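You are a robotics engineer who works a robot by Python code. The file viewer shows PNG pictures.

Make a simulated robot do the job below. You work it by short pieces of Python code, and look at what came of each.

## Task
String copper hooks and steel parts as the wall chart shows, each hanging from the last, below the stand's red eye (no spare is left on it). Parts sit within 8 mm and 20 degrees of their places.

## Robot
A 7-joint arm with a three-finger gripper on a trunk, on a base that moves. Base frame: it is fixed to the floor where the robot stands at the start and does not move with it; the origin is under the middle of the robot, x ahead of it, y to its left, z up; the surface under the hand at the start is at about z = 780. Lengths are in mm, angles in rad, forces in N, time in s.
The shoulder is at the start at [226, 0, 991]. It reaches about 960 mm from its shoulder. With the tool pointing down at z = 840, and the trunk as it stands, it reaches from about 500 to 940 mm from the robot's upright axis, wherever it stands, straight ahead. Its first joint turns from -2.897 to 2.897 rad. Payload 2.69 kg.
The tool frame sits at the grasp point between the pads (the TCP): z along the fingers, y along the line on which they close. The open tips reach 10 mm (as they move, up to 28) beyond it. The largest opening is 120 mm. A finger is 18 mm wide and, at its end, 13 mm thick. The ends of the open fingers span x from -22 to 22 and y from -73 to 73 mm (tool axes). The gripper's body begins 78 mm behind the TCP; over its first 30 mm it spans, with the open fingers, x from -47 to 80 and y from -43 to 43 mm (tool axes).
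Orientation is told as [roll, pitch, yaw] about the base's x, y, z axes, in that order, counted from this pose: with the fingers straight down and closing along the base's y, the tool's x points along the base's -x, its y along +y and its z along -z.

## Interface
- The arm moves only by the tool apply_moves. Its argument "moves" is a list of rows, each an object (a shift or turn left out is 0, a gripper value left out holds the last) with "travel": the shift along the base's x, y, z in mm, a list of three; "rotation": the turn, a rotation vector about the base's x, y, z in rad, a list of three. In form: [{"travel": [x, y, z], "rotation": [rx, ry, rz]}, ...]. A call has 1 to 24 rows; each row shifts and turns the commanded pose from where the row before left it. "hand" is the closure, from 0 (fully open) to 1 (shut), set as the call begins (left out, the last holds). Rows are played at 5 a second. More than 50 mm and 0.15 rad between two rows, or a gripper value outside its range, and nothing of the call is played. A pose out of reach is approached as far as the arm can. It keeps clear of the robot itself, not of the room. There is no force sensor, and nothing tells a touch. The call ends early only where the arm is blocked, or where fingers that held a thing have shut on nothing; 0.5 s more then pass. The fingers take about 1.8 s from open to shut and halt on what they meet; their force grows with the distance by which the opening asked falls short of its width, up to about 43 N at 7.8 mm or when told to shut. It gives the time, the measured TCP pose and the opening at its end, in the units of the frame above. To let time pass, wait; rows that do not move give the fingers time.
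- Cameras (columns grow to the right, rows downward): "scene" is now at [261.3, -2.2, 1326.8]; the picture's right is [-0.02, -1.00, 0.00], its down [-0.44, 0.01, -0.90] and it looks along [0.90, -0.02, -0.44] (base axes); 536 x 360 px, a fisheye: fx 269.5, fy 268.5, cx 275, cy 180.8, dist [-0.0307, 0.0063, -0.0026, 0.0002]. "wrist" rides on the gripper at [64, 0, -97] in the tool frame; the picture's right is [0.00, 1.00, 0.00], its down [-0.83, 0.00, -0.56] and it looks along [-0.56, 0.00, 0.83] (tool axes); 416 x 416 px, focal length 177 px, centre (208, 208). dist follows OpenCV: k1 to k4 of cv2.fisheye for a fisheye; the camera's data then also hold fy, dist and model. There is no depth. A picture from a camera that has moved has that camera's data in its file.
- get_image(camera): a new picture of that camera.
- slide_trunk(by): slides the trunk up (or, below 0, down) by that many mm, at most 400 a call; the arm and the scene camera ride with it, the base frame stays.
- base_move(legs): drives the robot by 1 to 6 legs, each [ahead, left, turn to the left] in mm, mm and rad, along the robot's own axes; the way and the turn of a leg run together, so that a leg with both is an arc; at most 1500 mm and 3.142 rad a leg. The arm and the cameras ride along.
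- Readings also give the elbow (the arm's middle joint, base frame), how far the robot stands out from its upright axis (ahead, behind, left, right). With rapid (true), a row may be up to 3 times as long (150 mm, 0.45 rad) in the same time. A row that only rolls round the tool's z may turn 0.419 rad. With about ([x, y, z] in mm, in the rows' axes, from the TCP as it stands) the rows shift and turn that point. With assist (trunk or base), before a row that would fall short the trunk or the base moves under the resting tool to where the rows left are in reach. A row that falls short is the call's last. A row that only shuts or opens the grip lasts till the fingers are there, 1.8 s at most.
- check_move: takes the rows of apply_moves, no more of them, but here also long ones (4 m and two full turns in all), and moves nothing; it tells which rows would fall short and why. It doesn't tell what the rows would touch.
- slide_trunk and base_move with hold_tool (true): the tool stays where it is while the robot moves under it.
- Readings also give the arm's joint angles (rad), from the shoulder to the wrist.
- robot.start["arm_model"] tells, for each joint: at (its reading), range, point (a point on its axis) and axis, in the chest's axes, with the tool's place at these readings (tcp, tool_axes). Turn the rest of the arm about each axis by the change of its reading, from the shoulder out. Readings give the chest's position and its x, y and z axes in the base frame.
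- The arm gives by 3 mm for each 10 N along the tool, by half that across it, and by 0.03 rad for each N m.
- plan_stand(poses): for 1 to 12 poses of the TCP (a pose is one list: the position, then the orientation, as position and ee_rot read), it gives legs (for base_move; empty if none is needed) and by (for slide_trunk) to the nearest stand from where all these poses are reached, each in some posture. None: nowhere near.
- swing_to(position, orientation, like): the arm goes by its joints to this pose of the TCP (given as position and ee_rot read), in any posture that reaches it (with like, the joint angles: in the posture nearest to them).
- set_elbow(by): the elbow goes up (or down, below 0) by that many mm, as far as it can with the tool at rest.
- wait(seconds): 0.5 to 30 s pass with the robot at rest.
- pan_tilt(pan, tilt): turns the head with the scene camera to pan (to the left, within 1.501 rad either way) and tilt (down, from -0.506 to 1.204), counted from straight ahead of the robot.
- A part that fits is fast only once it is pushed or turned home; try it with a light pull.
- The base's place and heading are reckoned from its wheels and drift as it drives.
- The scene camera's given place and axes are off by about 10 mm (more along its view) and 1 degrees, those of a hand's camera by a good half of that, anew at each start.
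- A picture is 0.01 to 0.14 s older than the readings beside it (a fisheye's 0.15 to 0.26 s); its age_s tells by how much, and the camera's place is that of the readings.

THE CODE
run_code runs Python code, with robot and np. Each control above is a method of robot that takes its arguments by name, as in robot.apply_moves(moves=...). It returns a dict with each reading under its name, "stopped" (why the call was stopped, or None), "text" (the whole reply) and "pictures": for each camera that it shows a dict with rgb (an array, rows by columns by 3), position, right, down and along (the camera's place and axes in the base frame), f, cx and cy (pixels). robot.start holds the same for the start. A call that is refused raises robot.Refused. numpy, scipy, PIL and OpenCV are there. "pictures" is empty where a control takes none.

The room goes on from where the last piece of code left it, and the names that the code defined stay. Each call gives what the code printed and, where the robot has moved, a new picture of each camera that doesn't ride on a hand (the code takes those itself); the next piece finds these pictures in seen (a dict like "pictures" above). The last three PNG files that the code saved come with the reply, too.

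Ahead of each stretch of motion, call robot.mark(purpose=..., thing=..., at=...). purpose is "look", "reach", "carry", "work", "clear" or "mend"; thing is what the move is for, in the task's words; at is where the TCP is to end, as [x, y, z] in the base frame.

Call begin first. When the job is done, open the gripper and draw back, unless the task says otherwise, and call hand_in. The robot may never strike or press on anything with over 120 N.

Request:
begin()

```text
The code runs in /workdir/runs/start0.
t: 0.0
position: [533.9, 127.4, 999.9]
ee_rot: [-0.001, -0.001, 0.0]
grip_width: 120.2
joint angles: [0.689, 1.772, -0.953, 2.124, -1.042, 1.958, -1.536]
elbow: [514.8, -201.3, 1081.9]
trunk travel left (down, up): [-568.0, 45.0]
robot x, y, heading: [-1.5, -3.6, -0.003]
stands out: [602.0, 306.0, 306.0, 306.0]
chest position: [125.9, -0.3, 991.0]
chest axes: [[1.0, 0.0, 0.0], [0.0, 1.0, 0.0], [0.0, 0.0, 1.0]]
head pan, tilt: [-0.021, 0.459]
at 0 s; pictures: scene
```

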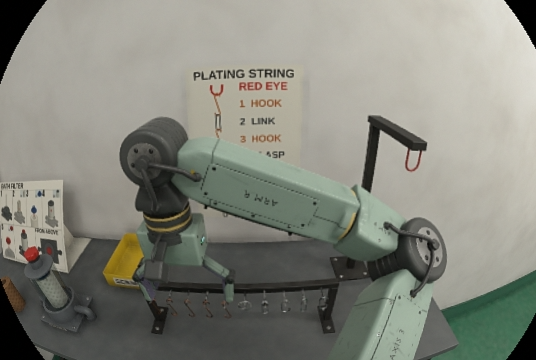

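```python
from PIL import Image
import cv2, json
print(robot.start.keys())
print(robot.start['arm_model'])
def save(p,name,s=2,crop=None):
    im=Image.fromarray(p['rgb'])
    if crop: im=im.crop(crop)
    im=im.resize((int(im.width*s),int(im.height*s)),Image.LANCZOS); im.save(name)
r=robot.get_image(camera='scene'); ps=r['pictures']['scene']
r=robot.get_image(camera='wrist'); pw=r['pictures']['wrist']
print({k:v for k,v in ps.items() if k!='rgb'})
print({k:v for k,v in pw.items() if k!='rgb'})
save(ps,'s.png',3); save(pw,'w.png',2.5)
print(r.keys())
```

```text
dict_keys(['stopped', 'text', 't', 'position', 'ee_rot', 'grip_width', 'joint angles', 'elbow', 'trunk travel left (down, up)', 'robot x, y, heading', 'stands out', 'chest position', 'chest axes', 'head pan, tilt', 'pictures', 'arm_model'])
{'at': [0.68888, 1.77116, -0.95312, 2.12319, -1.04161, 1.95913, -1.53659], 'range': [[-2.86234, 2.86234], [-1.15192, 2.16421], [-2.56563, 2.56563], [0.03491, 2.56563], [-2.86234, 2.86234], [-2.00713, 2.00713], [-3.00197, 3.00197]], 'point': [[100.0, 0.0, 100.0], [100.0, 0.0, 0.0], [181.7, -67.3, 21.5], [387.5, -199.5, 91.7], [414.5, -98.6, 151.8], [406.8, 127.9, 244.5], [406.8, 127.9, 174.5]], 'axis': [[0.0, 0.0, -1.0], [-0.6356, -0.772, 0.0], [0.7566, -0.6229, 0.199], [-0.4934, -0.3439, 0.7989], [-0.0317, 0.925, 0.3786], [-0.9994, -0.0342, 0.0], [0.0, 0.0, -1.0]], 'slides': [False, False, False, False, False, False, False], 'tcp': [406.8, 127.9, 9.1], 'tool_axes': [[-1.0, 0.0, 0.0], [0.0, 1.0, 0.0], [0.0, 0.0, -1.0]]}
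{'position': array([ 261.3,   -2.2, 1326.8]), 'right': array([-0.0205, -0.9998,  0.    ]), 'down': array([-0.4428,  0.0091, -0.8966]), 'along': array([ 0.8964, -0.0184, -0.4429]), 'f': 269.5, 'cx': 275.0, 'cy': 180.8, 'fy': 268.5, 'dist': array([-0.0307,  0.0063, -0.0026,  0.0002]), 'model': 'fisheye', 'age_s': 0.191}
{'position': array([ 468.7,  126.6, 1096.7]), 'right': array([-4.5e-03,  1.0e+00, -2.0e-04]), 'down': array([0.8311, 0.0038, 0.5561]), 'along': array([ 0.5561,  0.0024, -0.8311]), 'f': 177.3, 'cx': 208.0, 'cy': 208.0, 'age_s': 0.082}
dict_keys(['stopped', 'text', 'taken', 'pictures'])
at 0 s; pictures: s.png, w.png
```

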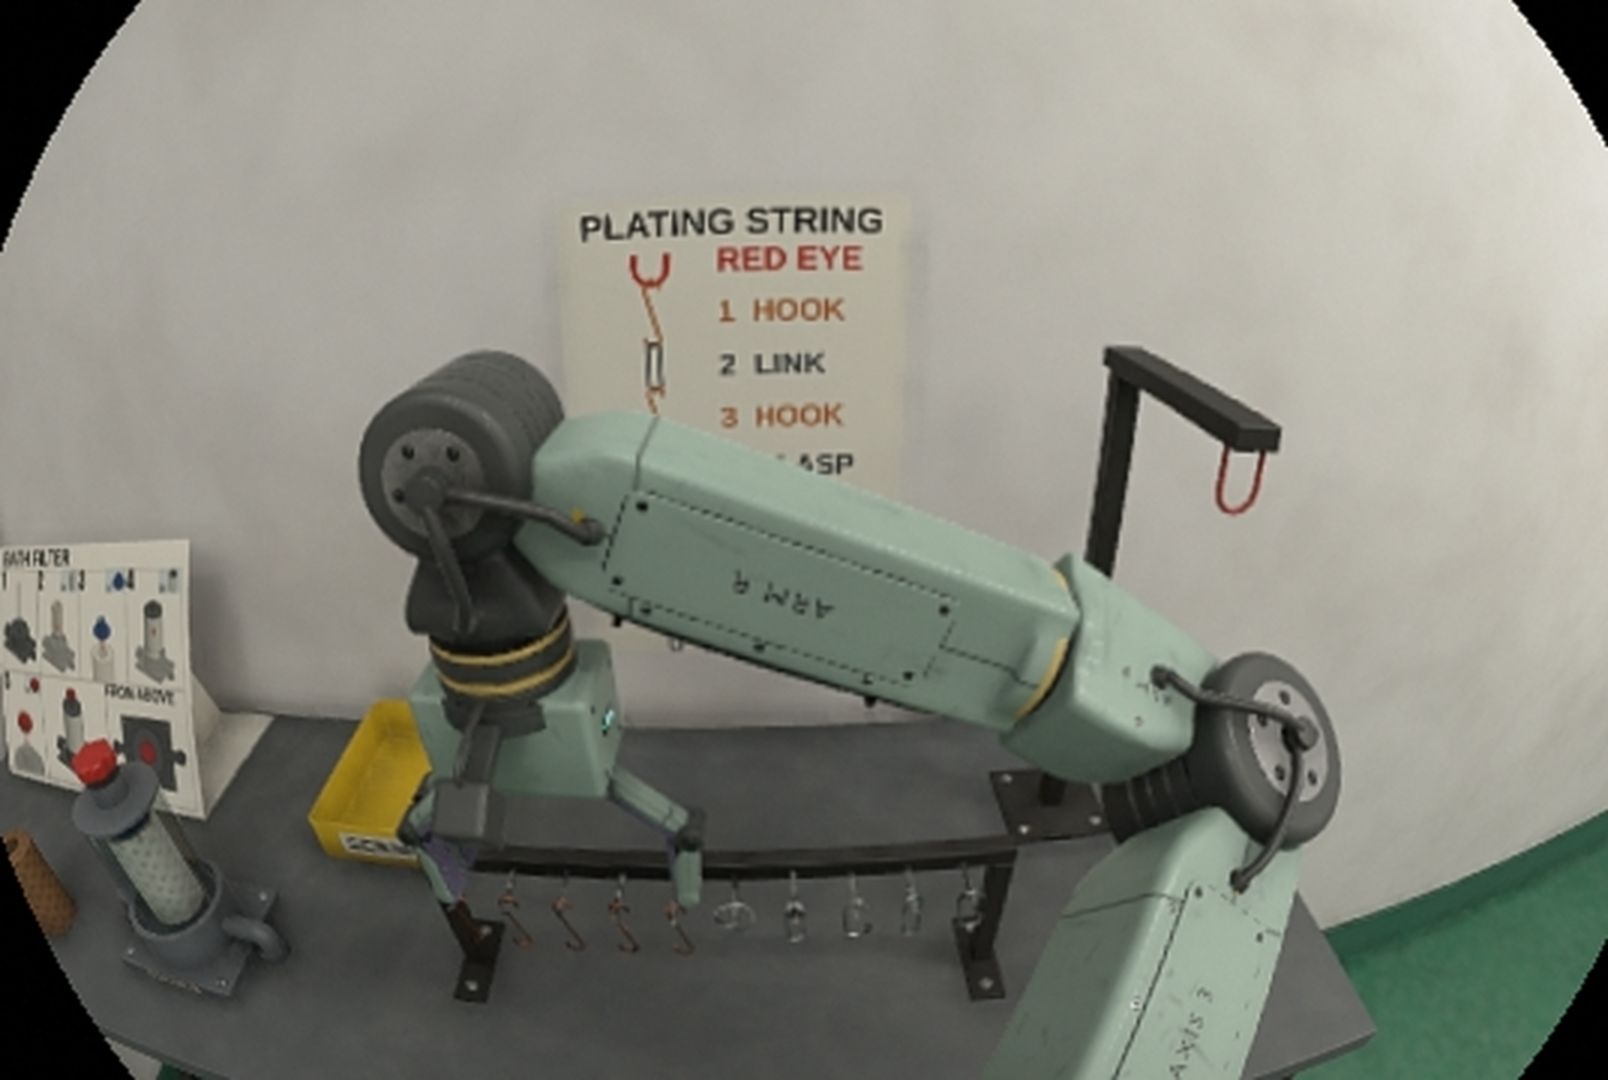

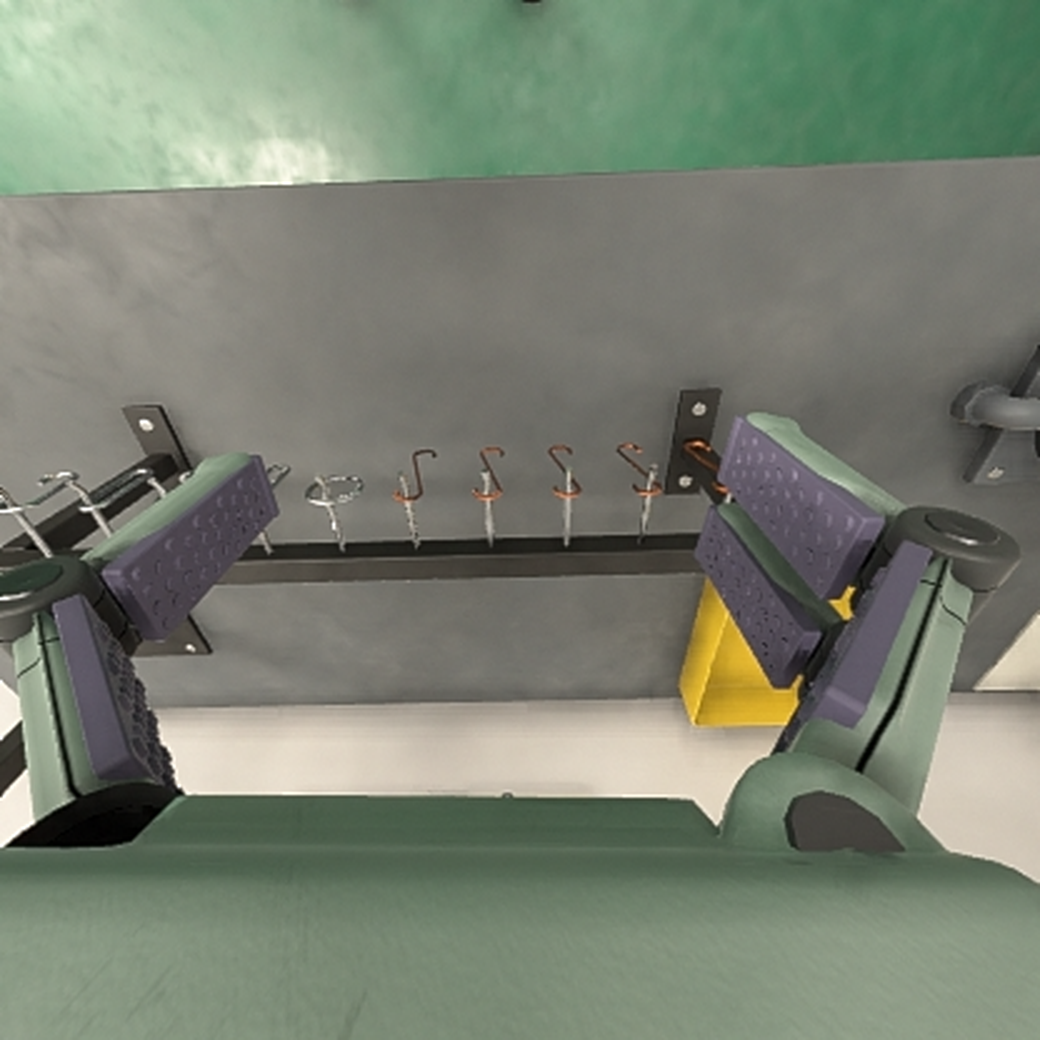

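```python
from scipy.spatial.transform import Rotation as Rot
def ray(p,u,v):
    if p.get('model')=='fisheye':
        K=np.array([[p['f'],0,p['cx']],[0,p['fy'],p['cy']],[0,0,1.]])
        x,y=cv2.fisheye.undistortPoints(np.array([[[u,v]]],float),K,np.array(p['dist'],float))[0,0]
    else:
        x=(u-p['cx'])/p['f']; y=(v-p['cy'])/p['f']
    d=x*p['right']+y*p['down']+p['along']
    return np.array(p['position'],float),d/np.linalg.norm(d)
def proj(p,P):
    P=np.atleast_2d(P)-p['position']
    c=np.stack([P@p['right'],P@p['down'],P@p['along']],1)
    if p.get('model')=='fisheye':
        r=np.hypot(c[:,0],c[:,1]); th=np.arctan2(r,c[:,2]); k=p['dist']
        td=th*(1+k[0]*th**2+k[1]*th**4+k[2]*th**6+k[3]*th**8)
        return np.stack([p['cx']+p['f']*td*c[:,0]/r,p['cy']+p['fy']*td*c[:,1]/r],1)
    return np.stack([p['cx']+p['f']*c[:,0]/c[:,2],p['cy']+p['f']*c[:,1]/c[:,2]],1)
def tri(obs):
    A=np.zeros((3,3));b=np.zeros(3)
    rs=[ray(*o) for o in obs]
    for o,d in rs:
        M=np.eye(3)-np.outer(d,d);A+=M;b+=M@o
    P=np.linalg.solve(A,b)
    return P,[round(float(np.linalg.norm(np.cross(P-o,d))),1) for o,d in rs]
def onplane(p,u,v,ax,val):
    o,d=ray(p,u,v); return o+d*(val-o[ax])/d[ax]
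np.set_printoptions(precision=3,suppress=True)
def avg(cam,n=8):
    ps=[robot.get_image(camera=cam)['pictures'][cam] for i in range(n)]
    q=dict(ps[-1]); q['rgb']=np.mean([p['rgb'].astype(float) for p in ps],0).round().astype(np.uint8); return q
ps0=avg('scene');pw0=avg('wrist')
save(ps0,'s.png',7,(140,265,345,340)); save(pw0,'w.png',5,(0,150,300,240));save(ps0,'s2.png',7,(340,100,440,190))
```

```text
at 0 s; pictures: s.png, w.png, s2.png
```

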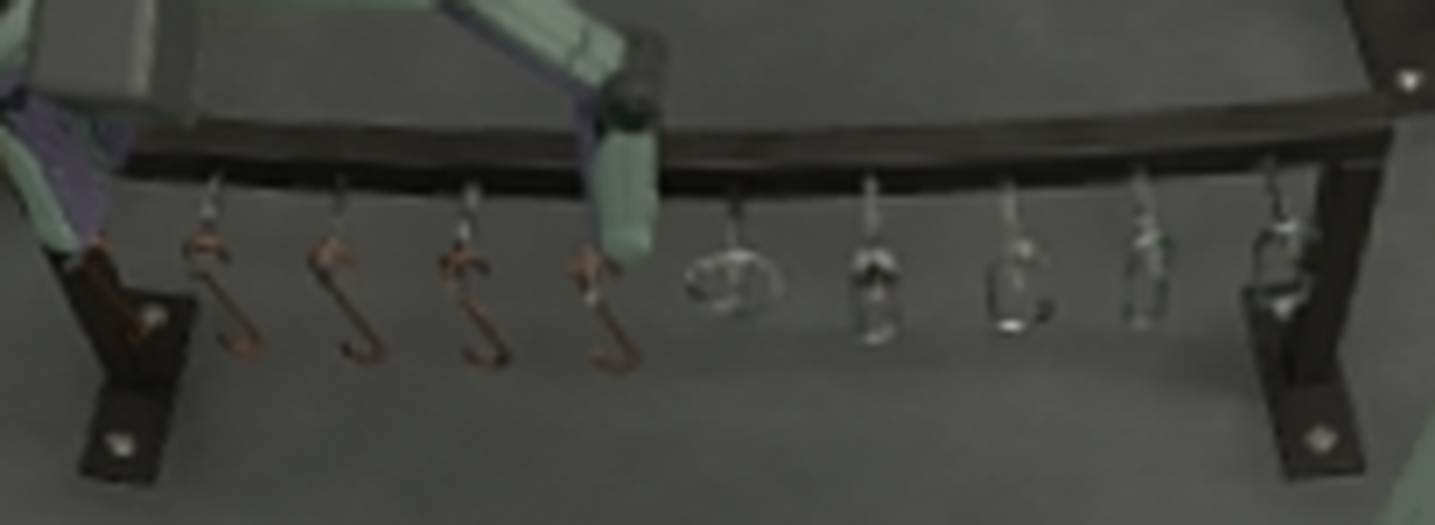

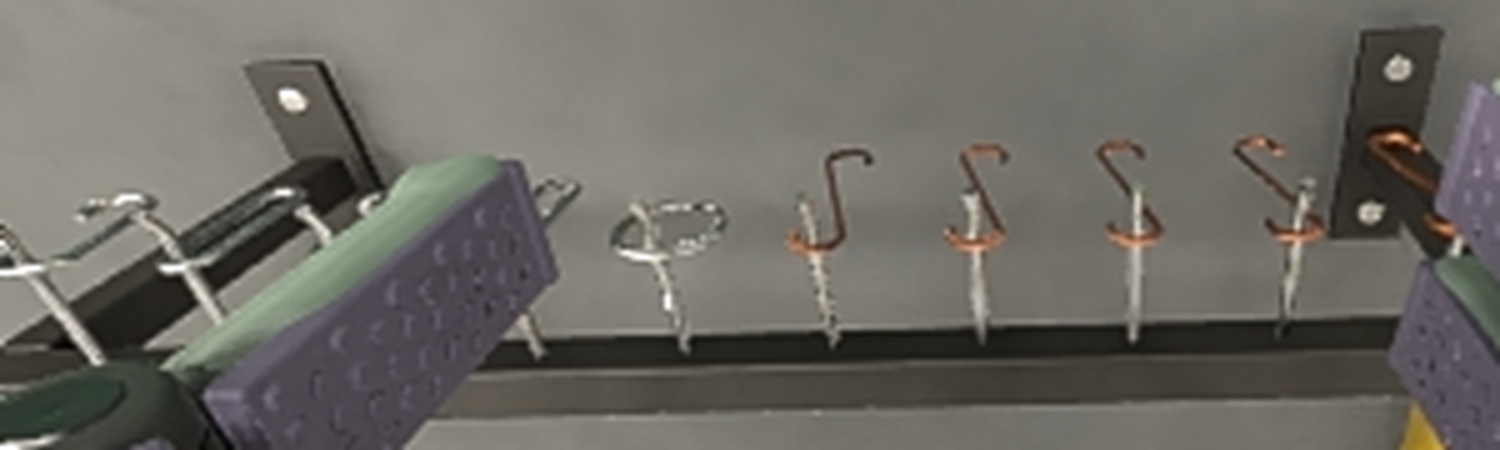

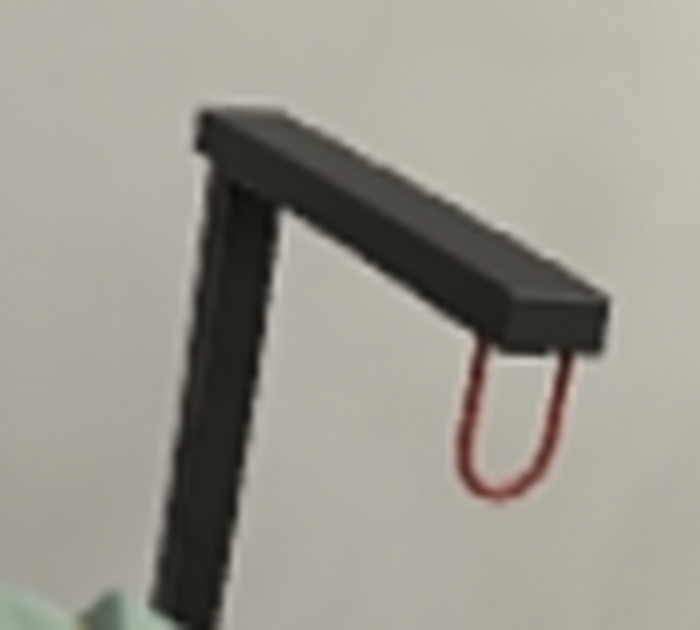

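```python
S=lambda X,Y:(ps0,140+X/7,265+Y/7)
W=lambda X,Y:(pw0,X/5,150+Y/5)
for n,a,b in [('Lbolt',S(120,445),W(1397,68)),('Lbolt2',S(153,315),W(1371,213)),('Rbolt',S(1322,437),W(292,99)),
 ('h2top',S(205,240),W(1295,237)),('h3top',S(332,246),W(1135,241)),('h4top',S(465,255),W(975,246)),('h5top',S(595,255),W(815,249)),
 ('h2bot',S(245,354),W(1258,140)),('h3bot',S(367,361),W(1120,143)),('h4bot',S(490,365),W(985,148)),('h5bot',S(620,370),W(850,152)),
 ('p2root',S(218,176),W(1281,335)),('p3root',S(342,180),W(1133,340)),('p4root',S(472,184),W(981,343)),('p6root',S(735,186),W(686,351)),('p7root',S(870,180),W(541,357))]:
    print(n,*tri([a,b]))
print(onplane(ps0,1008/3,779/3,2,785),onplane(ps0,1024/3,829/3,2,785),onplane(ps0,1095/3,820/3,2,785))
print(onplane(ps0,700/3,728/3,2,780),onplane(pw0,500/2.5,702/2.5,2,780),onplane(pw0,500/2.5,177/2.5,2,780))
for x in (600,650,700,750,800,850): print(onplane(ps0,340+497/7,100+495/7,0,x),onplane(ps0,340+240/7,100+110/7,0,x))
```

```text
Lbolt [581.695 267.152 775.243] [6.6, 6.6]
Lbolt2 [635.904 265.394 786.206] [6.9, 6.9]
Rbolt [ 582.33  -128.145  807.164] [2.3, 2.3]
h2top [553.849 180.465 945.42 ] [4.5, 4.5]
h3top [554.313 146.779 947.296] [2.7, 2.7]
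h4top [560.899 114.396 938.914] [2.3, 2.3]
h5top [562.849  80.758 938.427] [1.5, 1.5]
h2bot [564.086 189.577 876.38 ] [5.2, 5.2]
h3bot [559.817 150.149 887.066] [4.4, 4.4]
h4bot [560.43  115.014 889.322] [3.8, 3.8]
h5bot [563.261  79.626 886.252] [3.5, 3.5]
p2root [548.131 166.591 982.884] [4.6, 4.6]
p3root [569.602 145.684 957.855] [3.0, 3.0]
p4root [580.557 114.939 945.695] [2.3, 2.3]
p6root [591.331  46.722 935.575] [1.9, 1.9]
p7root [595.88   10.953 932.682] [1.6, 1.6]
[ 828.841 -193.216  785.   ] [ 759.039 -194.812  785.   ] [ 762.382 -265.921  785.   ]
[924.209 116.938 780.   ] [940.295 104.973 780.   ] [446.901 115.136 780.   ]
[ 600.    -218.301 1174.695] [ 600.    -143.104 1256.381]
[ 650.    -250.202 1152.241] [ 650.    -163.905 1245.985]
[ 700.    -282.104 1129.787] [ 700.    -184.706 1235.59 ]
[ 750.    -314.005 1107.333] [ 750.    -205.506 1225.194]
[ 800.    -345.907 1084.878] [ 800.    -226.307 1214.799]
[ 850.    -377.809 1062.424] [ 850.    -247.108 1204.404]
at 0 s; pictures: none, as the robot has not moved
```

```python
am=robot.start['arm_model']
Q0=np.array(am['at']);PT=np.array(am['point']);AX=np.array(am['axis']);AX/=np.linalg.norm(AX,axis=1)[:,None];RG=np.array(am['range'])
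def fk(q):
    R=np.eye(3);t=np.zeros(3);pts=[]
    for i in range(7):
        pts.append(R@PT[i]+t)
        Ri=Rot.from_rotvec(AX[i]*(q[i]-Q0[i])).as_matrix()
        t=R@(PT[i]-Ri@PT[i])+t;R=R@Ri
    return R@np.array(am['tcp'])+t,R@np.array(am['tool_axes']).T,np.array(pts)
R0=np.diag([-1.,1,-1])
def Rtool(e): return Rot.from_euler('xyz',e).as_matrix()@R0
def eul(R): return Rot.from_matrix(R@R0.T).as_euler('xyz')
def Rh(yaw,down=0,roll=0):
    # level hand, camera on top; degrees
    B=np.array([[0,0,1.],[0,-1,0],[1,0,0]]).T
    return Rot.from_euler('ZYX',[yaw,down,roll],degrees=True).as_matrix()@B
from scipy.optimize import least_squares
def ik(P,R,chest,q0,w=0.5):
    def f(q):
        p,r,_=fk(q); return np.r_[p+chest-P,300*Rot.from_matrix(r@R.T).as_rotvec(),w*(q-q0)]
    s=least_squares(f,np.clip(q0,RG[:,0]+1e-3,RG[:,1]-1e-3),bounds=(RG[:,0],RG[:,1]))
    return s.x,np.linalg.norm(s.fun[:6])
print(fk(np.zeros(7)))
print('filter',onplane(ps0,190/3,940/3,2,785),onplane(ps0,235/3,992/3,2,785),onplane(ps0,275/3,885/3,2,785),onplane(pw0,995/2.5,472/2.5,2,790),onplane(pw0,955/2.5,405/2.5,2,800))
print('table',onplane(ps0,1375/3,1030/3,2,780),onplane(ps0,120/3,1035/3,2,780),onplane(pw0,2,196/2.5,2,780),onplane(pw0,414,156/2.5,2,780))
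poses=[([555,232,895],Rh(-60)),([525,285,895],Rh(-60)),([555,125,895],Rh(-60)),([545,45,915],Rh(0)),([480,45,915],Rh(0)),([480,-100,915],Rh(0)),([600,-230,1135],Rh(0)),([530,-230,1135],Rh(0)),([530,-230,850],Rh(0))]
print(robot.plan_stand(poses=[list(map(float,P))+list(map(float,eul(R))) for P,R in poses])['text'])
for q4 in (2.0,2.2,2.4,2.56):
    q=Q0.copy();q[3]=q4;print(q4,np.linalg.norm(fk(q)[2][5]-PT[1]))
```

```text
(array([ 100.058,   -0.029, -955.524]), array([[-1., -0.,  0.],
       [-0.,  1., -0.],
       [-0., -0., -1.]]), array([[ 100.   ,    0.   ,  100.   ],
       [ 100.   ,    0.   ,    0.   ],
       [ 100.003,   -0.027, -108.011],
       [ 135.277,   -0.051, -360.032],
       [ 100.025,   -0.059, -475.267],
       [ 100.049,   -0.019, -720.124],
       [ 100.052,   -0.022, -790.124]]))
filter [549.282 570.302 785.   ] [511.296 488.965 785.   ] [640.529 505.859 785.   ] [627.385 495.939 790.   ] [570.905 425.498 800.   ]
table [ 471.425 -448.416  780.   ] [422.613 599.583 780.   ] [ 456.881 -170.877  780.   ] [436.333 412.109 780.   ]
solution.py:74: UserWarning: Gimbal lock detected. Setting third angle to zero since it is not possible to uniquely determine all angles.
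legs: [[-225.0, 150.0, 0.0]]
by: 0.0
2.0 448.43688702751695
2.2 389.5058414209658
2.4 326.68298263928455
2.56 274.0432600791709
at 0 s; pictures: scene
```

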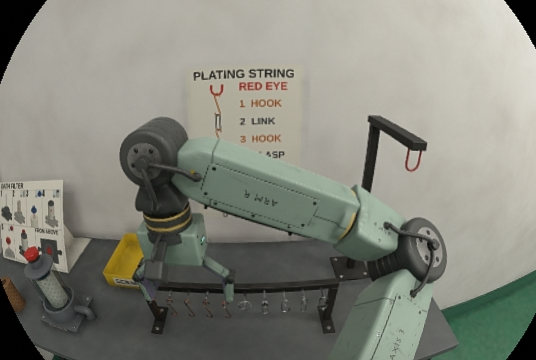

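```python
import warnings;warnings.filterwarnings('ignore')
from scipy.spatial.transform import Slerp
def follow(q,chest,P,R,n=15):
    p0,r0,_=fk(q);p0=p0+chest
    sl=Slerp([0,1],Rot.from_matrix([r0,R]));em=0
    for s in np.linspace(0,1,n+1)[1:]:
        q,e=ik(p0+(np.array(P)-p0)*s,sl(s).as_matrix(),chest,q,w=3);em=max(em,e)
    return q,em
for b in [(-260,100,0),(-280,50,0),(-260,100,-150)]:
    chest=np.array([126,0,991.])+b;q=Q0.copy();print(b)
    for P,R in [poses[i] for i in (1,0,7,6,4,3,5,8,2)]:
        q,e=follow(q,chest,P,R);print(P,q.round(2),round(e,1),(fk(q)[2][3]+chest).round())
```

```text
(-260, 100, 0)
[525, 285, 895] [-0.32  2.11 -2.57  1.9  -1.7   2.01 -3.  ] 186.4 [ 268.  219. 1150.]
[555, 232, 895] [-0.2   2.1  -2.57  1.93 -1.8   2.01 -3.  ] 190.8 [ 280.  185. 1148.]
[530, -230, 1135] [ 0.66  2.16 -2.57  1.7  -2.86  1.55 -3.  ] 368.9 [ 227.  -77. 1168.]
[600, -230, 1135] [ 0.64  2.16 -2.57  1.31 -2.86  0.98 -3.  ] 345.9 [ 230.  -73. 1168.]
[480, 45, 915] [ 0.34  2.16 -2.57  2.49 -2.86  2.01 -3.  ] 200.6 [ 269.   12. 1168.]
[545, 45, 915] [ 0.34  2.16 -2.57  2.3  -2.86  1.86 -3.  ] 214.3 [ 269.   12. 1168.]
[480, -100, 915] [ 0.55  2.16 -2.57  2.43 -2.86  1.98 -3.  ] 250.7 [ 245.  -47. 1168.]
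[530, -230, 850] [ 0.73  2.16 -2.57  2.1  -2.86  1.55 -3.  ] 295.4 [ 214.  -95. 1168.]
[555, 125, 895] [-0.01  2.13 -2.57  2.05 -1.92  2.01 -3.  ] 175.5 [ 286.  123. 1158.]
(-280, 50, 0)
[525, 285, 895] [-0.38  2.07 -2.57  1.79 -1.71  2.01 -3.  ] 211.0 [ 245.  190. 1138.]
[555, 232, 895] [-0.27  2.07 -2.57  1.83 -1.8   2.01 -3.  ] 213.1 [ 259.  158. 1137.]
[530, -230, 1135] [ 0.59  2.16 -2.57  1.75 -2.86  1.61 -3.  ] 357.1 [ 219. -108. 1168.]
[600, -230, 1135] [ 0.57  2.16 -2.57  1.39 -2.86  1.11 -3.  ] 336.7 [ 222. -104. 1168.]
[480, 45, 915] [ 0.25  2.16 -2.57  2.45 -2.83  2.01 -3.  ] 193.2 [ 256.  -10. 1168.]
[545, 45, 915] [ 0.28  2.16 -2.57  2.24 -2.86  1.8  -3.  ] 207.5 [ 254.  -17. 1168.]
[480, -100, 915] [ 0.47  2.16 -2.57  2.41 -2.86  1.96 -3.  ] 234.8 [ 235.  -76. 1168.]
[530, -230, 850] [ 0.66  2.16 -2.57  2.12 -2.86  1.57 -3.  ] 278.1 [ 207. -127. 1168.]
[555, 125, 895] [-0.09  2.1  -2.57  1.96 -1.9   2.01 -3.  ] 192.8 [ 268.   99. 1148.]
(-260, 100, -150)
[525, 285, 895] [-0.31  2.16 -2.57  1.84 -1.74  2.01 -3.  ] 253.1 [ 260.  214. 1018.]
[555, 232, 895] [-0.2   2.16 -2.57  1.86 -1.84  2.01 -3.  ] 254.5 [ 271.  180. 1018.]
[530, -230, 1135] [ 0.73  2.16 -2.57  0.03 -2.86 -1.07 -3.  ] 378.6 [ 214.  -95. 1018.]
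[600, -230, 1135] [ 0.68  2.16 -2.57  0.03 -2.86 -1.   -3.  ] 274.0 [ 224.  -82. 1018.]
[480, 45, 915] [ 0.44  2.16 -2.57  0.03 -2.86 -1.51 -3.  ] 442.5 [ 259.  -17. 1018.]
[545, 45, 915] [ 0.4   2.11 -2.57  0.03 -2.86 -1.36 -3.  ] 415.6 [ 272.   -8. 1001.]
[480, -100, 915] [ 0.66  2.16 -2.57  0.03 -2.86 -1.49 -3.  ] 415.5 [ 227.  -77. 1018.]
[530, -230, 850] [ 0.73  1.96 -2.57  0.03 -2.86 -1.19 -3.  ] 399.5 [ 236. -115.  949.]
[555, 125, 895] [-0.    2.16 -2.57  1.96 -1.98  2.01 -3.  ] 252.7 [ 281.  119. 1018.]
at 0 s; pictures: none, as the robot has not moved
```

```python
rng=np.random.default_rng(0)
def margin(q): return np.min(np.minimum(q-RG[:,0],RG[:,1]-q))
for b in [(-270,100,0),(-270,100,-150),(-270,0,0)]:
    chest=np.array([126,0,991.])+b;print(b)
    res=[]
    for k in range(14):
        q,e=ik(np.array(poses[1][0]),poses[1][1],chest,rng.uniform(RG[:,0],RG[:,1])*0.8,w=0.2)
        if e>1: continue
        log=[q];em=0
        for P,R in [poses[i] for i in (7,4,5,8,2)]:
            q,e=follow(q,chest,P,R,6);log.append(q);em=max(em,e)
        res.append((em,min(margin(x) for x in log),log))
    for em,m,log in sorted(res,key=lambda r:-r[1]+r[0]/100):
        print(round(em,1),round(m,2),log[0].round(2),(fk(log[0])[2][3]+chest).round(),log[1].round(2))
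```

```text
(-270, 100, 0)
0.1 0.09 [-1.3   1.75  2.08  1.36 -0.52  1.15  2.06] [  80.  436. 1040.] [-0.15  1.69  1.29  1.83 -0.16 -1.72  1.81]
0.1 0.09 [-1.4   1.4   1.62  1.36  0.11  1.08  1.66] [ 50. 444. 930.] [-0.2   1.98  1.5   1.83 -0.41 -1.64  1.53]
0.2 0.0 [-0.33  0.81 -0.61  1.36 -1.32 -2.01 -2.08] [215. 211. 765.] [ 1.4   1.19 -0.79  1.83  1.08 -0.83 -3.  ]
0.2 0.0 [-0.58  0.74 -0.21  1.36 -1.55 -1.82 -2.1 ] [177. 252. 748.] [ 1.4   1.19 -0.79  1.83  1.08 -0.83 -3.  ]
0.3 0.0 [-1.26  0.94  0.95  1.36 -2.25 -1.31 -1.93] [ 77. 380. 796.] [ 1.4   1.19 -0.79  1.83  1.08 -0.83 -3.  ]
46.9 0.0 [-1.35  1.09  1.21  1.36 -2.5  -1.19 -1.8 ] [ 59. 410. 836.] [ 0.37  1.03  0.49  1.83 -2.57  1.54 -0.52]
154.7 0.0 [-0.95  0.76  0.38  1.36  1.28  1.57  1.07] [125. 313. 752.] [-0.19  1.87  1.43  1.83  2.82  1.67 -1.51]
154.7 0.0 [-0.33  0.81 -0.61  1.36  1.83  2.01  1.06] [215. 211. 765.] [-0.19  1.87  1.42  1.83  2.82  1.67 -1.51]
235.5 0.0 [ 1.77 -1.15 -1.85  1.36 -2.6  -1.16 -1.75] [ 55. 420. 853.] [ 2.86 -0.71 -2.54  2.18 -0.27 -0.97 -3.  ]
235.5 0.0 [ 1.77 -1.15 -1.85  1.36 -2.6  -1.16 -1.75] [ 55. 420. 853.] [ 2.86 -0.71 -2.54  2.18 -0.27 -0.97 -3.  ]
(-270, 100, -150)
0.0 0.0 [-1.41  1.75  1.64  1.39 -0.21  1.08  1.62] [ 48. 444. 902.] [-0.18  2.16  1.34  1.58 -0.61 -1.53  1.76]
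0.2 0.0 [-1.34  1.35  1.14  1.39  0.5   1.14  1.16] [ 70. 437. 775.] [-0.18  2.16  1.34  1.58 -0.61 -1.53  1.76]
0.3 0.0 [-1.09  1.07  0.61  1.39 -2.12 -1.38 -2.25] [126. 383. 693.] [ 1.26  1.49 -0.59  1.58  1.19 -0.99 -3.  ]
0.3 0.0 [-0.84  0.98  0.21  1.39 -1.84 -1.59 -2.34] [172. 333. 668.] [ 1.26  1.49 -0.59  1.58  1.19 -0.99 -3.  ]
0.3 0.0 [-0.67  0.97 -0.07  1.39 -1.66 -1.74 -2.37] [203. 298. 666.] [ 1.26  1.49 -0.59  1.58  1.19 -0.99 -3.  ]
0.7 0.0 [-1.25  2.14  2.21  1.39  2.27 -1.29 -1.14] [  81.  390. 1017.] [-0.18  2.16  1.34  1.58 -0.61 -1.53  1.76]
31.3 0.0 [-1.03  1.04  0.51  1.39  1.1   1.44  0.86] [138. 370. 684.] [-0.05  1.86  1.07  1.58  2.86  1.67 -1.09]
31.3 0.0 [-0.39  1.04 -0.52  1.39  1.78  1.98  0.79] [251. 239. 685.] [-0.05  1.86  1.07  1.58  2.86  1.67 -1.09]
31.3 0.0 [-0.62  0.97 -0.13  1.39  1.52  1.77  0.77] [210. 289. 667.] [-0.05  1.86  1.07  1.58  2.86  1.67 -1.09]
162.1 0.0 [-1.19  1.14  0.79  1.39 -2.27 -1.29 -2.19] [106. 403. 714.] [ 0.28  1.49  0.6   1.58 -2.86  1.67 -0.59]
191.0 0.0 [ 1.94 -1.15 -2.33  1.39  0.85  1.28  0.97] [104. 406. 717.] [ 2.86 -1.15 -2.49  2.1   2.86  1.28 -0.55]
191.0 0.0 [ 1.94 -1.15 -2.33  1.39  0.85  1.28  0.97] [104. 406. 717.] [ 2.86 -1.15 -2.49  2.1   2.86  1.28 -0.55]
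(-270, 0, 0)
0.2 0.09 [-1.3   1.49  1.72  0.95 -0.05  1.39  1.75] [ 85. 336. 956.] [-0.51  1.99  1.41  2.05 -0.44 -1.56  1.51]
0.1 0.0 [-1.28  1.25  1.24  0.95  0.46  1.44  1.51] [ 87. 321. 887.] [-0.53  2.16  1.51  2.05 -0.54 -1.47  1.35]
0.1 0.0 [-0.64  0.98 -0.4   0.95 -1.37 -2.01 -1.91] [201. 201. 818.] [ 0.99  0.95 -0.43  2.05  0.73 -1.2  -3.  ]
0.1 0.0 [-0.64  0.98 -0.4   0.95 -1.37 -2.01 -1.91] [201. 201. 818.] [ 0.99  0.95 -0.43  2.05  0.73 -1.2  -3.  ]
0.2 0.0 [-1.12  1.81  2.48  0.95  2.32 -1.55 -1.06] [ 132.  311. 1048.] [-0.53  2.16  1.51  2.05 -0.54 -1.47  1.35]
0.2 0.0 [-1.08  1.01  0.57  0.95 -2.09 -1.65 -1.85] [124. 274. 826.] [ 0.99  0.95 -0.43  2.05  0.73 -1.2  -3.  ]
55.2 0.0 [-1.1   1.02  0.62  0.95  1.02  1.63  1.3 ] [121. 277. 828.] [-0.45  1.74  1.28  2.05  2.86  1.65 -1.4 ]
55.2 0.0 [-1.21  1.12  0.95  0.95  0.74  1.52  1.39] [100. 302. 854.] [-0.45  1.74  1.28  2.05  2.86  1.65 -1.4 ]
88.4 0.0 [-1.29  1.27  1.29  0.95 -2.73 -1.43 -1.61] [ 86. 323. 894.] [-0.04  1.09  0.72  2.05 -2.86  1.65 -0.63]
96.5 0.0 [ 1.91 -1.15 -2.12  0.95  0.67  1.5   1.42] [ 96. 307. 861.] [ 2.79 -1.15 -2.41  2.15  2.86  1.53 -0.66]
96.5 0.0 [ 1.91 -1.15 -2.12  0.95  0.67  1.5   1.42] [ 96. 307. 861.] [ 2.79 -1.15 -2.41  2.15  2.86  1.53 -0.66]
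174.0 0.0 [-1.18  1.75  2.3   0.95 -0.66  1.5   2.02] [ 118.  321. 1032.] [-0.53  2.16  1.51  2.05 -0.54 -1.47  1.35]
191.0 0.0 [ 1.94 -1.11 -2.23  0.95 -2.37 -1.53 -1.76] [102. 299. 850.] [ 2.86 -0.66 -2.57  2.29 -0.09 -1.1  -3.  ]
at 0 s; pictures: none, as the robot has not moved
```

```python
robot.mark(purpose='reach',thing='first copper hook',at=[234,237,1000])
r=robot.base_move(legs=[[-300,110,0]]);print(r['text'])
ps1=avg('scene');pw1=avg('wrist')
save(ps1,'s.png',3);save(pw1,'w.png',2.5)
```

```text
t: 2.4
position: [234.8, 240.4, 999.2]
ee_rot: [-0.001, -0.001, 0.002]
grip_width: 120.2
joint angles: [0.689, 1.772, -0.953, 2.124, -1.042, 1.96, -1.536]
elbow: [216.3, -89.1, 1082.5]
trunk travel left (down, up): [-568.0, 45.0]
robot x, y, heading: [-299.7, 114.2, 0.004]
stands out: [601.0, 306.0, 306.0, 306.0]
chest position: [-171.2, 112.6, 991.8]
chest axes: [[1.0, 0.001, 0.0002], [-0.001, 1.0, -0.0001], [-0.0002, 0.0001, 1.0]]
head pan, tilt: [-0.021, 0.459]
at 2 s; pictures: scene, s.png, w.png
```

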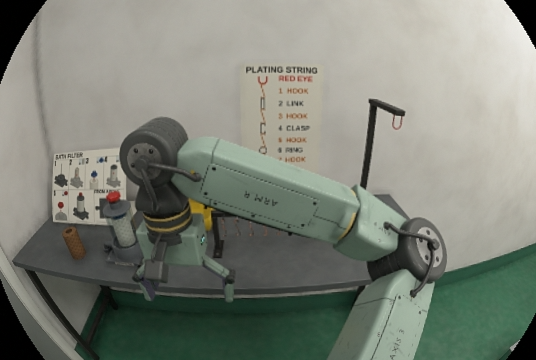

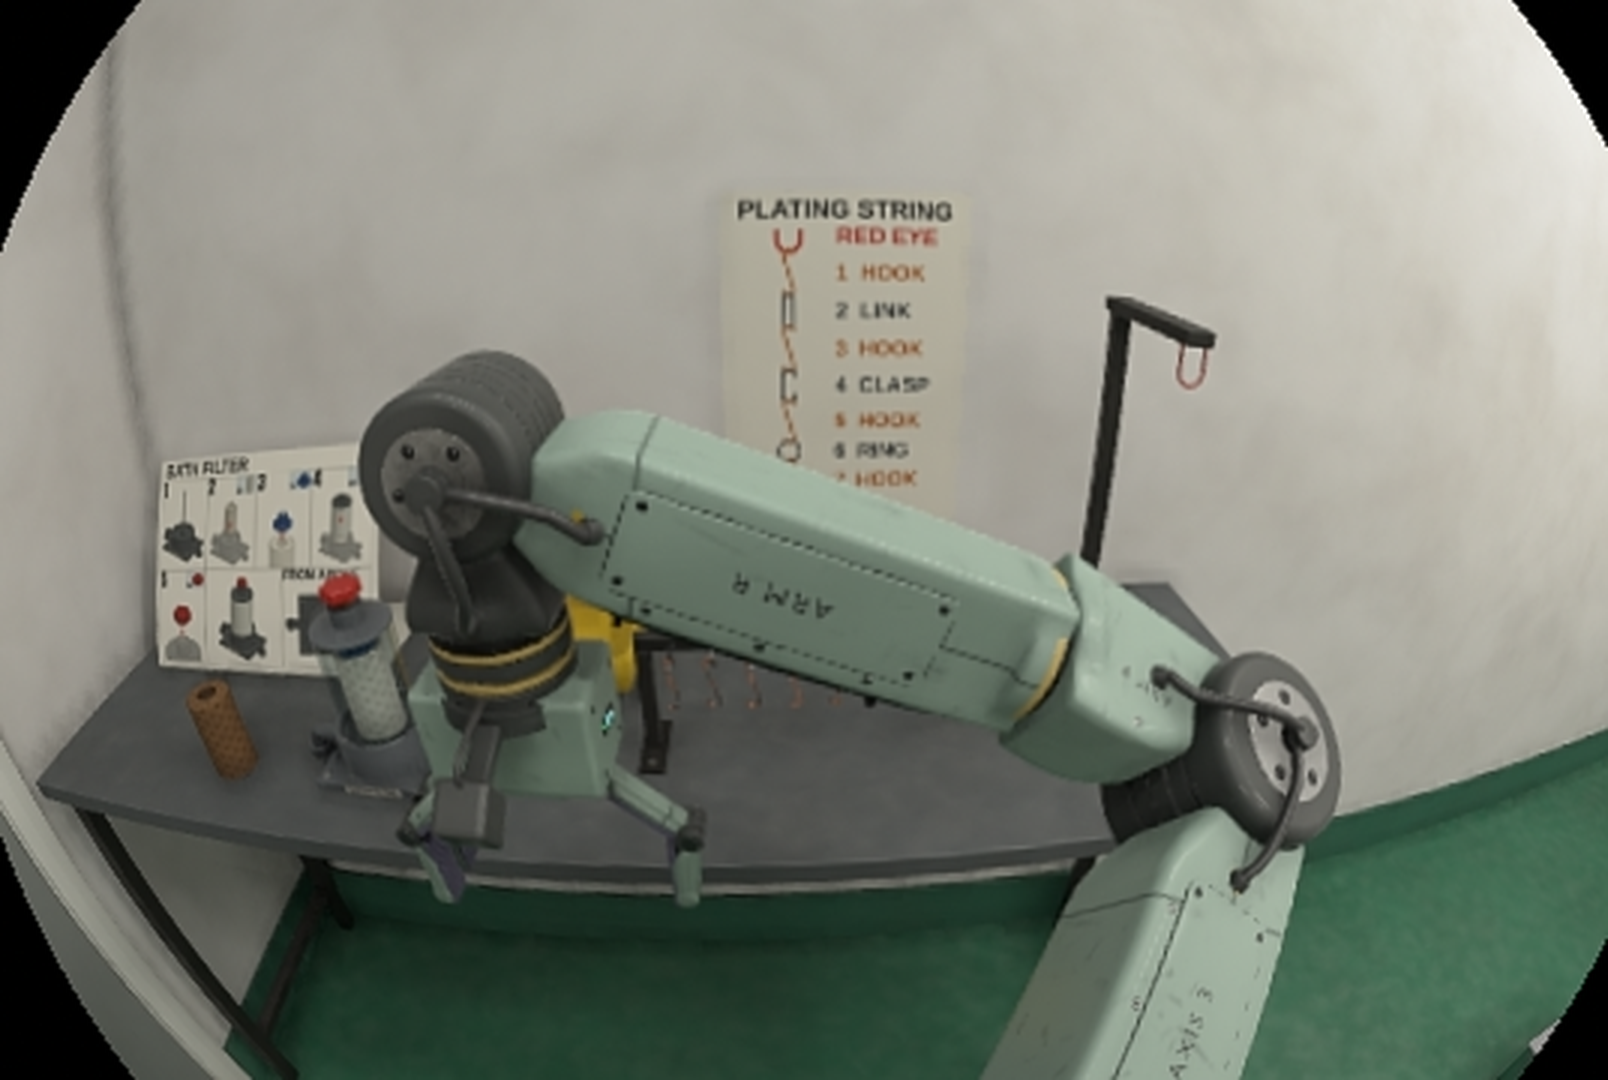

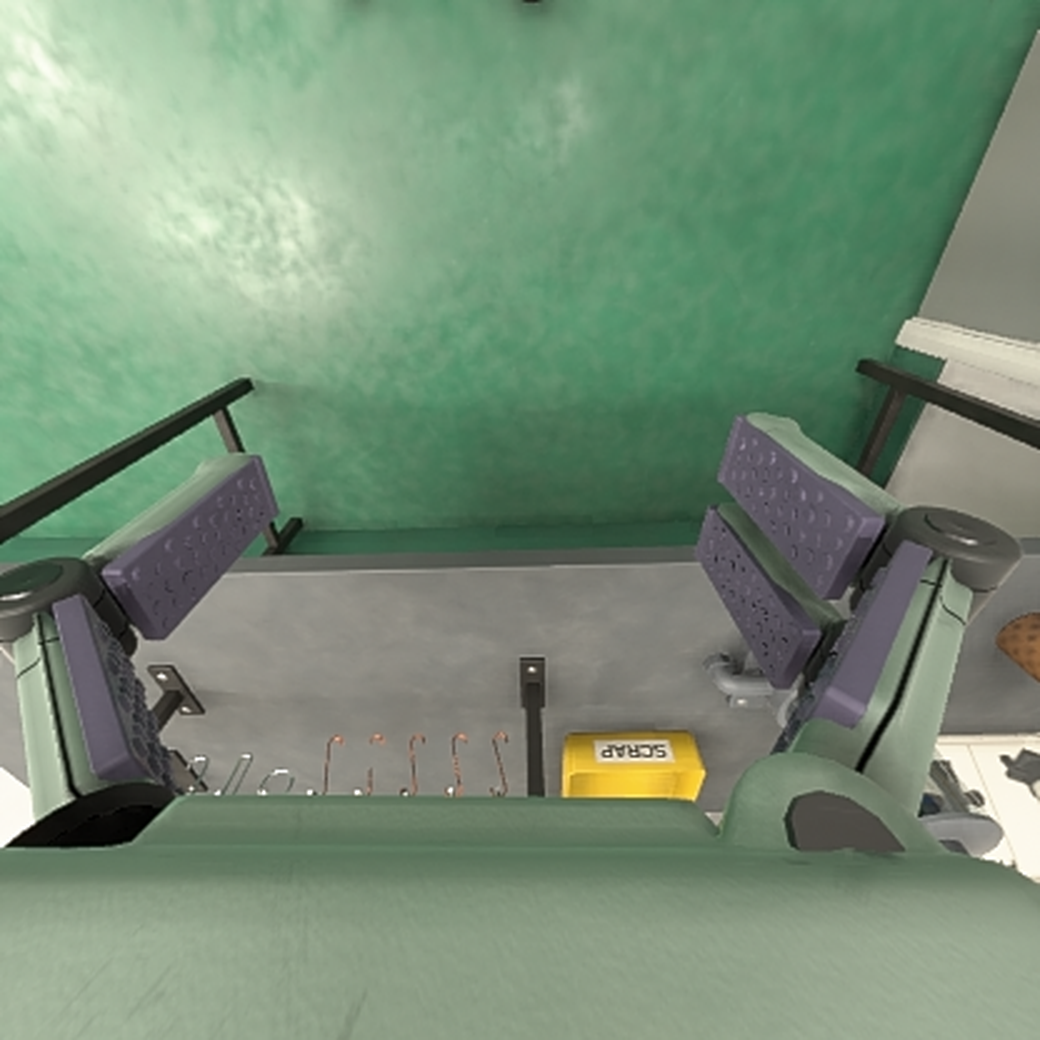

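```python
W1=lambda X,Y:(pw1,X/2.5,Y/2.5)
for n,a,b in [('Lbolt',W1(532,669),W(1397,68)),('Rbolt',W1(162,677),W(292,99)),('h1',W1(502,733),W(1392,132)),('h2',W1(461,735),W(1258,140)),('h3',W1(418,736),W(1120,143)),('h4',W1(377,736),W(985,148)),('h5',W1(336,737),W(850,152))]:
    print(n,*tri([a,b]))
print('eye',tri([(ps0,340+497/7,100+495/7),(ps1,1190/3,386/3)]))
print('knob',tri([(ps0,95/3,760/3),(ps1,340/3,587/3)]))
chest=np.array(r['chest position']);qn=np.array(r['joint angles'])
Pg=np.array([470,270,930.]);Rg=Rh(-40)
qg,e=ik(Pg,Rg,chest,np.array([-1.35,1.6,1.7,1.5,-0.1,0.8,1.8]));print(qg,e,fk(qg)[2]+chest)
for s in np.linspace(0,1,11):
    p,R,pts=fk(qn+(qg-qn)*s);print((p+chest).round(),(pts[5]+chest).round(),(pts[3]+chest).round())
print(eul(Rg),np.abs(Rtool(eul(Rg))-Rg).max())
```

```text
Lbolt [580.42 256.67 782.39] [0.8, 0.8]
Rbolt [ 594.103 -153.377  783.25 ] [1.8, 1.8]
h1 [570.765 226.415 861.998] [0.8, 0.8]
h2 [572.838 188.145 862.97 ] [1.1, 1.1]
h3 [573.337 148.368 863.897] [1.5, 1.5]
h4 [575.614 109.576 862.594] [1.8, 1.8]
h5 [577.228  70.648 862.489] [1.8, 1.8]
eye (array([ 654.805, -252.807, 1149.928]), [0.5, 0.5])
knob (array([575.767, 580.658, 980.145]), [0.6, 0.6])
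[-1.653  1.53   1.701  1.89  -0.142  0.466  1.819] 0.0010404688037864297 [[ -71.2    112.6   1091.8  ]
 [ -71.2    112.6    991.8  ]
 [ -80.018  220.16   987.388]
 [ -65.783  473.8    972.466]
 [  53.547  480.241  956.951]
 [ 289.674  421.313  930.   ]
 [ 343.297  376.318  930.   ]]
[ 236.  240. 1001.] [ 235.  241. 1236.] [ 216.  -87. 1084.]
[ 158.  336. 1086.] [ 170.  252. 1305.] [ 253.  -21. 1082.]
[  52.  367. 1181.] [ 120.  224. 1356.] [ 274.   50. 1078.]
[ -41.  323. 1274.] [ 103.  173. 1383.] [ 281.  123. 1073.]
[ -85.  220. 1347.] [ 125.  120. 1385.] [ 273.  196. 1064.]
[ -54.   97. 1387.] [ 180.   89. 1360.] [ 250.  266. 1053.]
[  49.   -3. 1383.] [ 251.   93. 1310.] [ 213.  332. 1040.]
[ 198.  -40. 1330.] [ 317.  140. 1236.] [ 160.  389. 1025.]
[ 347.    4. 1230.] [ 355.  223. 1144.] [  95.  434. 1008.]
[ 450.  118. 1092.] [ 349.  324. 1039.] [ 18. 463. 991.]
[470. 270. 930.] [290. 421. 930.] [-66. 474. 972.]
[-2.443  1.571  0.   ] 4.440892098500626e-16
at 2 s; pictures: none, as the robot has not moved
```

```python
Pg=np.array([420,270,980.]);Rg=Rh(-35)
qg,e=ik(Pg,Rg,chest,np.array([-1.65,1.6,1.7,1.9,-0.1,0.4,1.8]));print(qg,e)
robot.mark(purpose='reach',thing='first copper hook',at=Pg.tolist())
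try:
    r=robot.swing_to(position=Pg.tolist(),orientation=eul(Rg).tolist(),like=qg.tolist());print(r['text'])
    ps2=avg('scene');pw2=avg('wrist')
    save(ps2,'s.png',3);save(pw2,'w.png',2.5)
except robot.Refused as ex: print(ex)
```

```text
[-1.827  1.601  1.621  2.105 -0.166  0.338  1.746] 0.0003966095731694047
it found no way there; nothing moved
at 2 s; pictures: scene
```

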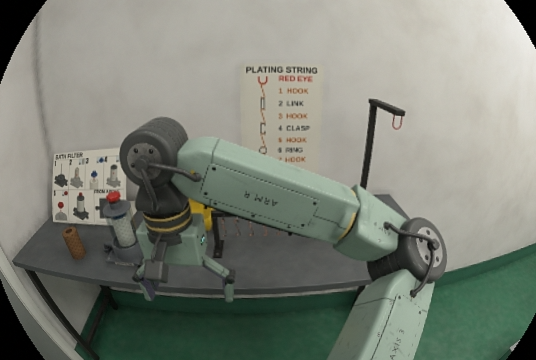

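```python
from scipy.optimize import minimize
Pg=np.array([450,270,960.]);Rg=Rh(-40)
qg,e=ik(Pg,Rg,chest,np.array([-1.65,1.5,1.6,1.9,0.1,0.5,1.6]));print(qg,e)
def seg(a,b,n=9):
    F=[fk(a+(b-a)*s) for s in np.linspace(0,1,n)]
    P=np.array([f[0] for f in F])+chest
    d=P[-1]-P[0];t=np.clip((P-P[0])@d/(d@d+1e-9),0,1)
    dev=np.linalg.norm(P-P[0]-t[:,None]*d,axis=1).max();sink=min(P[0,2],P[-1,2])-P[:,2].min()
    rot=sum(Rot.from_matrix(F[i][1]@F[i+1][1].T).magnitude() for i in range(n-1))
    return np.linalg.norm(np.diff(P,axis=0),axis=1).sum(),dev,sink,P,rot
def cost(q):
    c=0
    for a,b in ((qn,q),(q,qg)):
        L,dev,sink,P,rot=seg(a,b)
        c+=L+60*rot+5*max(0,dev-150)+10*max(0,sink-25)+60*np.linalg.norm(a-b)+10*max(0,P[:,0].max()-490)+10*max(0,930-P[:,2].min())
    return c+2000*max(0,0.55-q[1])
best=[]
for k in range(3):
    s=minimize(cost,(qn+qg)/2+np.array([0,-0.8,0,0,0,-1,0])+rng.normal(0,.2,7),method='Powell',bounds=list(zip(RG[:,0]+.1,RG[:,1]-.1)),options=dict(maxfev=1200))
    best.append((s.fun,s.x));print(s.fun,s.x)
qv=min(best,key=lambda b:b[0])[1]
for a,b in ((qn,qv),(qv,qg)): print(seg(a,b))
print(fk(qv)[1],fk(qv)[2]+chest)
```

```text
[-1.717  1.495  1.603  1.955  0.079  0.458  1.575] 0.00015064083368279156
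1985.258705436184 [ 0.692  0.55  -0.214  2.264 -0.328  0.731  0.021]
2048.6946206884877 [ 1.002  0.55  -0.524  2.285 -0.249  0.7   -0.163]
1549.9814904443983 [-0.125  0.728  0.233  1.621 -0.239  1.907 -0.002]
(np.float64(348.4479608953553), np.float64(139.00390121170656), np.float64(0.0), array([[ 235.509,  240.252, 1000.94 ],
       [ 211.317,  272.016, 1035.533],
       [ 190.54 ,  285.217, 1072.177],
       [ 178.21 ,  281.148, 1105.864],
       [ 177.588,  263.016, 1131.385],
       [ 189.515,  235.213, 1143.96 ],
       [ 212.2  ,  202.353, 1139.901],
       [ 241.508,  168.285, 1117.208],
       [ 271.732,  135.307, 1076.005]]), 2.295174101184067)
(np.float64(557.6302943575079), np.float64(149.99998420833015), np.float64(0.0), array([[ 271.732,  135.307, 1076.005],
       [ 267.15 ,  129.596, 1140.434],
       [ 268.631,  110.82 , 1185.988],
       [ 283.932,   86.607, 1207.73 ],
       [ 316.241,   68.96 , 1202.958],
       [ 361.961,   71.232, 1171.717],
       [ 410.377,  104.125, 1116.893],
       [ 445.539,  171.905, 1043.897],
       [ 450.   ,  270.   ,  960.   ]]), 2.773728212010199)
[[ 0.455  0.214 -0.864]
 [-0.084  0.977  0.198]
 [ 0.886 -0.017  0.463]] [[ -71.2    112.6   1091.8  ]
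 [ -71.2    112.6    991.8  ]
 [   0.135  121.522  911.188]
 [ 192.992  137.471  745.931]
 [ 299.999  123.685  799.608]
 [ 475.166   88.764  967.095]
 [ 414.671  102.604  999.481]]
at 2 s; pictures: none, as the robot has not moved
```

```python
def cost(q):
    c=0
    for a,b in ((qn,q),(q,qg)):
        L,dev,sink,P,rot=seg(a,b)
        c+=L+60*rot+5*max(0,dev-150)+10*max(0,sink-30)+60*np.linalg.norm(a-b)+10*max(0,P[:,0].max()-500)+10*max(0,900-P[:,2].min())
    return c
lo=RG[:,0]+.1;lo[1]=0.2
best=[]
for x0 in ([-0.3,0.3,0,2.2,-0.5,0.3,0],[0,0.3,-0.3,2.2,0,-0.5,0],[-0.8,0.3,0.3,2.2,-0.5,0.,0],[0,0.3,0,2.3,0.8,0.8,0]):
    s=minimize(cost,x0,method='SLSQP',bounds=list(zip(lo,RG[:,1]-.1)),options=dict(maxiter=50,eps=1e-4))
    best.append((s.fun,s.x));print(s.fun,s.x)
qv=min(best,key=lambda b:b[0])[1]
for a,b in ((qn,qv),(qv,qg)): print(seg(a,b))
print(fk(qv)[1],fk(qv)[2]+chest)
```

```text
1524.5946815557395 [-0.26   0.781  0.116  1.567 -0.036  1.907  0.074]
1514.7393833063502 [-0.424  0.883  0.203  1.583 -0.036  1.907  0.149]
1520.9236588665378 [-0.336  0.812  0.258  1.528 -0.231  1.907  0.08 ]
1523.035047371522 [-0.302  0.83   0.198  1.537 -0.177  1.907  0.05 ]
(np.float64(385.36761557030644), np.float64(149.99984995602645), np.float64(0.0), array([[ 235.509,  240.252, 1000.94 ],
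       [ 200.291,  282.004, 1038.635],
       [ 166.542,  302.166, 1079.638],
       [ 142.078,  302.275, 1119.186],
       [ 132.817,  286.838, 1151.942],
       [ 141.582,  262.328, 1172.605],
       [ 167.501,  235.704, 1176.598],
       [ 206.211,  212.8  , 1160.752],
       [ 250.841,  196.975, 1123.864]]), 2.275956151844464)
(np.float64(522.004636517751), np.float64(149.99688527329715), np.float64(0.0), array([[ 250.841,  196.975, 1123.864],
       [ 250.252,  177.971, 1174.568],
       [ 260.874,  151.422, 1207.158],
       [ 285.535,  125.178, 1218.425],
       [ 323.351,  108.626, 1206.643],
       [ 369.085,  110.761, 1171.917],
       [ 413.476,  138.015, 1116.325],
       [ 444.59 ,  192.333, 1043.836],
       [ 450.   ,  270.   ,  960.   ]]), 2.2265129671569426)
[[ 0.324 -0.312 -0.893]
 [ 0.113  0.95  -0.291]
 [ 0.939 -0.007  0.343]] [[ -71.2    112.6   1091.8  ]
 [ -71.2    112.6    991.8  ]
 [   4.852  146.913  923.206]
 [ 205.205  229.552  789.834]
 [ 304.17   248.666  855.882]
 [ 461.085  265.445 1043.102]
 [ 398.565  245.085 1067.118]]
at 2 s; pictures: none, as the robot has not moved
```

```python
hi=RG[:,1]-.1;hi[5]=0.6
best=[]
for x0 in ([-0.3,0.3,0,2.2,-0.5,0.3,0],[0,0.3,-0.3,2.2,0,-0.5,0],[-0.8,0.3,0.3,2.2,-0.5,0.,0]):
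    print([np.round(seg(a,b)[:3]) for a,b in ((qn,np.array(x0)),(np.array(x0),qg))])
    s=minimize(cost,x0,method='SLSQP',bounds=list(zip(lo,hi)),options=dict(maxiter=50,eps=1e-4))
    best.append((s.fun,s.x));print(s.fun,s.x)
qv=min(best,key=lambda b:b[0])[1]
for a,b in ((qn,qv),(qv,qg)): print(seg(a,b))
print(fk(qv)[1],fk(qv)[2]+chest)
```

```text
[array([647., 254.,   0.]), array([584., 185.,   0.])]
1956.683906672589 [ 0.554  0.217 -0.235  2.443 -0.648  0.6    0.156]
[array([898., 299.,   0.]), array([706., 301.,   0.])]
1978.9970192529433 [ 0.59   0.25  -0.225  2.324 -0.622  0.6    0.114]
[array([833., 326.,   0.]), array([484., 181.,   0.])]
1955.2855363388026 [ 0.547  0.2   -0.224  2.449 -0.661  0.6    0.152]
(np.float64(450.2826143673095), np.float64(150.00841287273693), np.float64(0.0), array([[ 235.509,  240.252, 1000.94 ],
       [ 208.716,  284.01 , 1002.942],
       [ 183.338,  314.239, 1027.595],
       [ 166.112,  324.975, 1067.669],
       [ 161.454,  313.518, 1113.265],
       [ 170.667,  280.556, 1153.686],
       [ 191.788,  229.709, 1179.325],
       [ 220.067,  166.668, 1183.225],
       [ 248.914,   98.108, 1162.075]]), 3.3509912808935645)
(np.float64(706.0519821571943), np.float64(149.9999961306913), np.float64(0.0), array([[ 248.914,   98.108, 1162.075],
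       [ 241.431,   98.616, 1210.304],
       [ 230.039,   84.487, 1256.46 ],
       [ 227.297,   54.134, 1286.622],
       [ 248.479,   17.277, 1288.432],
       [ 301.483,   -3.185, 1254.028],
       [ 376.319,   22.017, 1182.26 ],
       [ 441.175,  114.035, 1079.682],
       [ 450.   ,  270.   ,  960.   ]]), 3.5382284311609293)
[[ 0.745  0.655  0.127]
 [-0.649  0.667  0.366]
 [ 0.156 -0.355  0.922]] [[ -71.2    112.6   1091.8  ]
 [ -71.2    112.6    991.8  ]
 [ -52.886  101.411  885.942]
 [  22.728   64.491  645.78 ]
 [ 105.331   40.375  730.142]
 [ 219.058   11.835  945.099]
 [ 227.936   37.489 1009.62 ]]
at 2 s; pictures: none, as the robot has not moved
```

```python
for Pg,yaw in (([450,270,960.],-40),([450,250,950.],-25),([470,270,940.],-40)):
  for s0 in ([-0.6,0.5,0,1.95,-1.3,-1.5,-2.2],[0.1,0.8,-0.7,1.95,-1.0,-1.8,-2.0]):
    qg,e=ik(np.array(Pg),Rh(yaw),chest,np.array(s0));print(Pg,yaw,qg,e)
    sg=seg(qn,qg);print(np.round(sg[:3]),sg[3].max(0))
```

```text
[450, 270, 960.0] -40 [-0.659  0.526 -0.092  1.956 -1.437 -1.525 -2.479] 0.0003294516442432076
[1144.  422.    0.] [ 472.143  482.081 1377.973]
[450, 270, 960.0] -40 [-0.016  0.745 -0.916  1.955 -1.12  -1.939 -2.354] 0.00045577709283848927
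[985. 374.   0.] [ 481.286  504.491 1296.372]
[450, 250, 950.0] -25 [-0.588  0.366 -0.075  2.196 -1.151 -1.338 -2.605] 0.0008363626446970153
[1113.  389.    0.] [ 451.615  460.074 1354.27 ]
[450, 250, 950.0] -25 [ 0.189  0.588 -0.988  2.196 -0.952 -1.692 -2.404] 0.000870964314917192
[913. 326.   0.] [ 462.38   481.464 1257.329]
[470, 270, 940.0] -40 [-0.64   0.516 -0.083  1.895 -1.424 -1.494 -2.412] 0.00022612957723424485
[1152.  419.    0.] [ 495.778  480.558 1372.301]
[470, 270, 940.0] -40 [-0.005  0.724 -0.913  1.895 -1.103 -1.891 -2.286] 0.00033983619269714474
[990. 372.   0.] [ 504.683  502.249 1284.768]
at 2 s; pictures: none, as the robot has not moved
```

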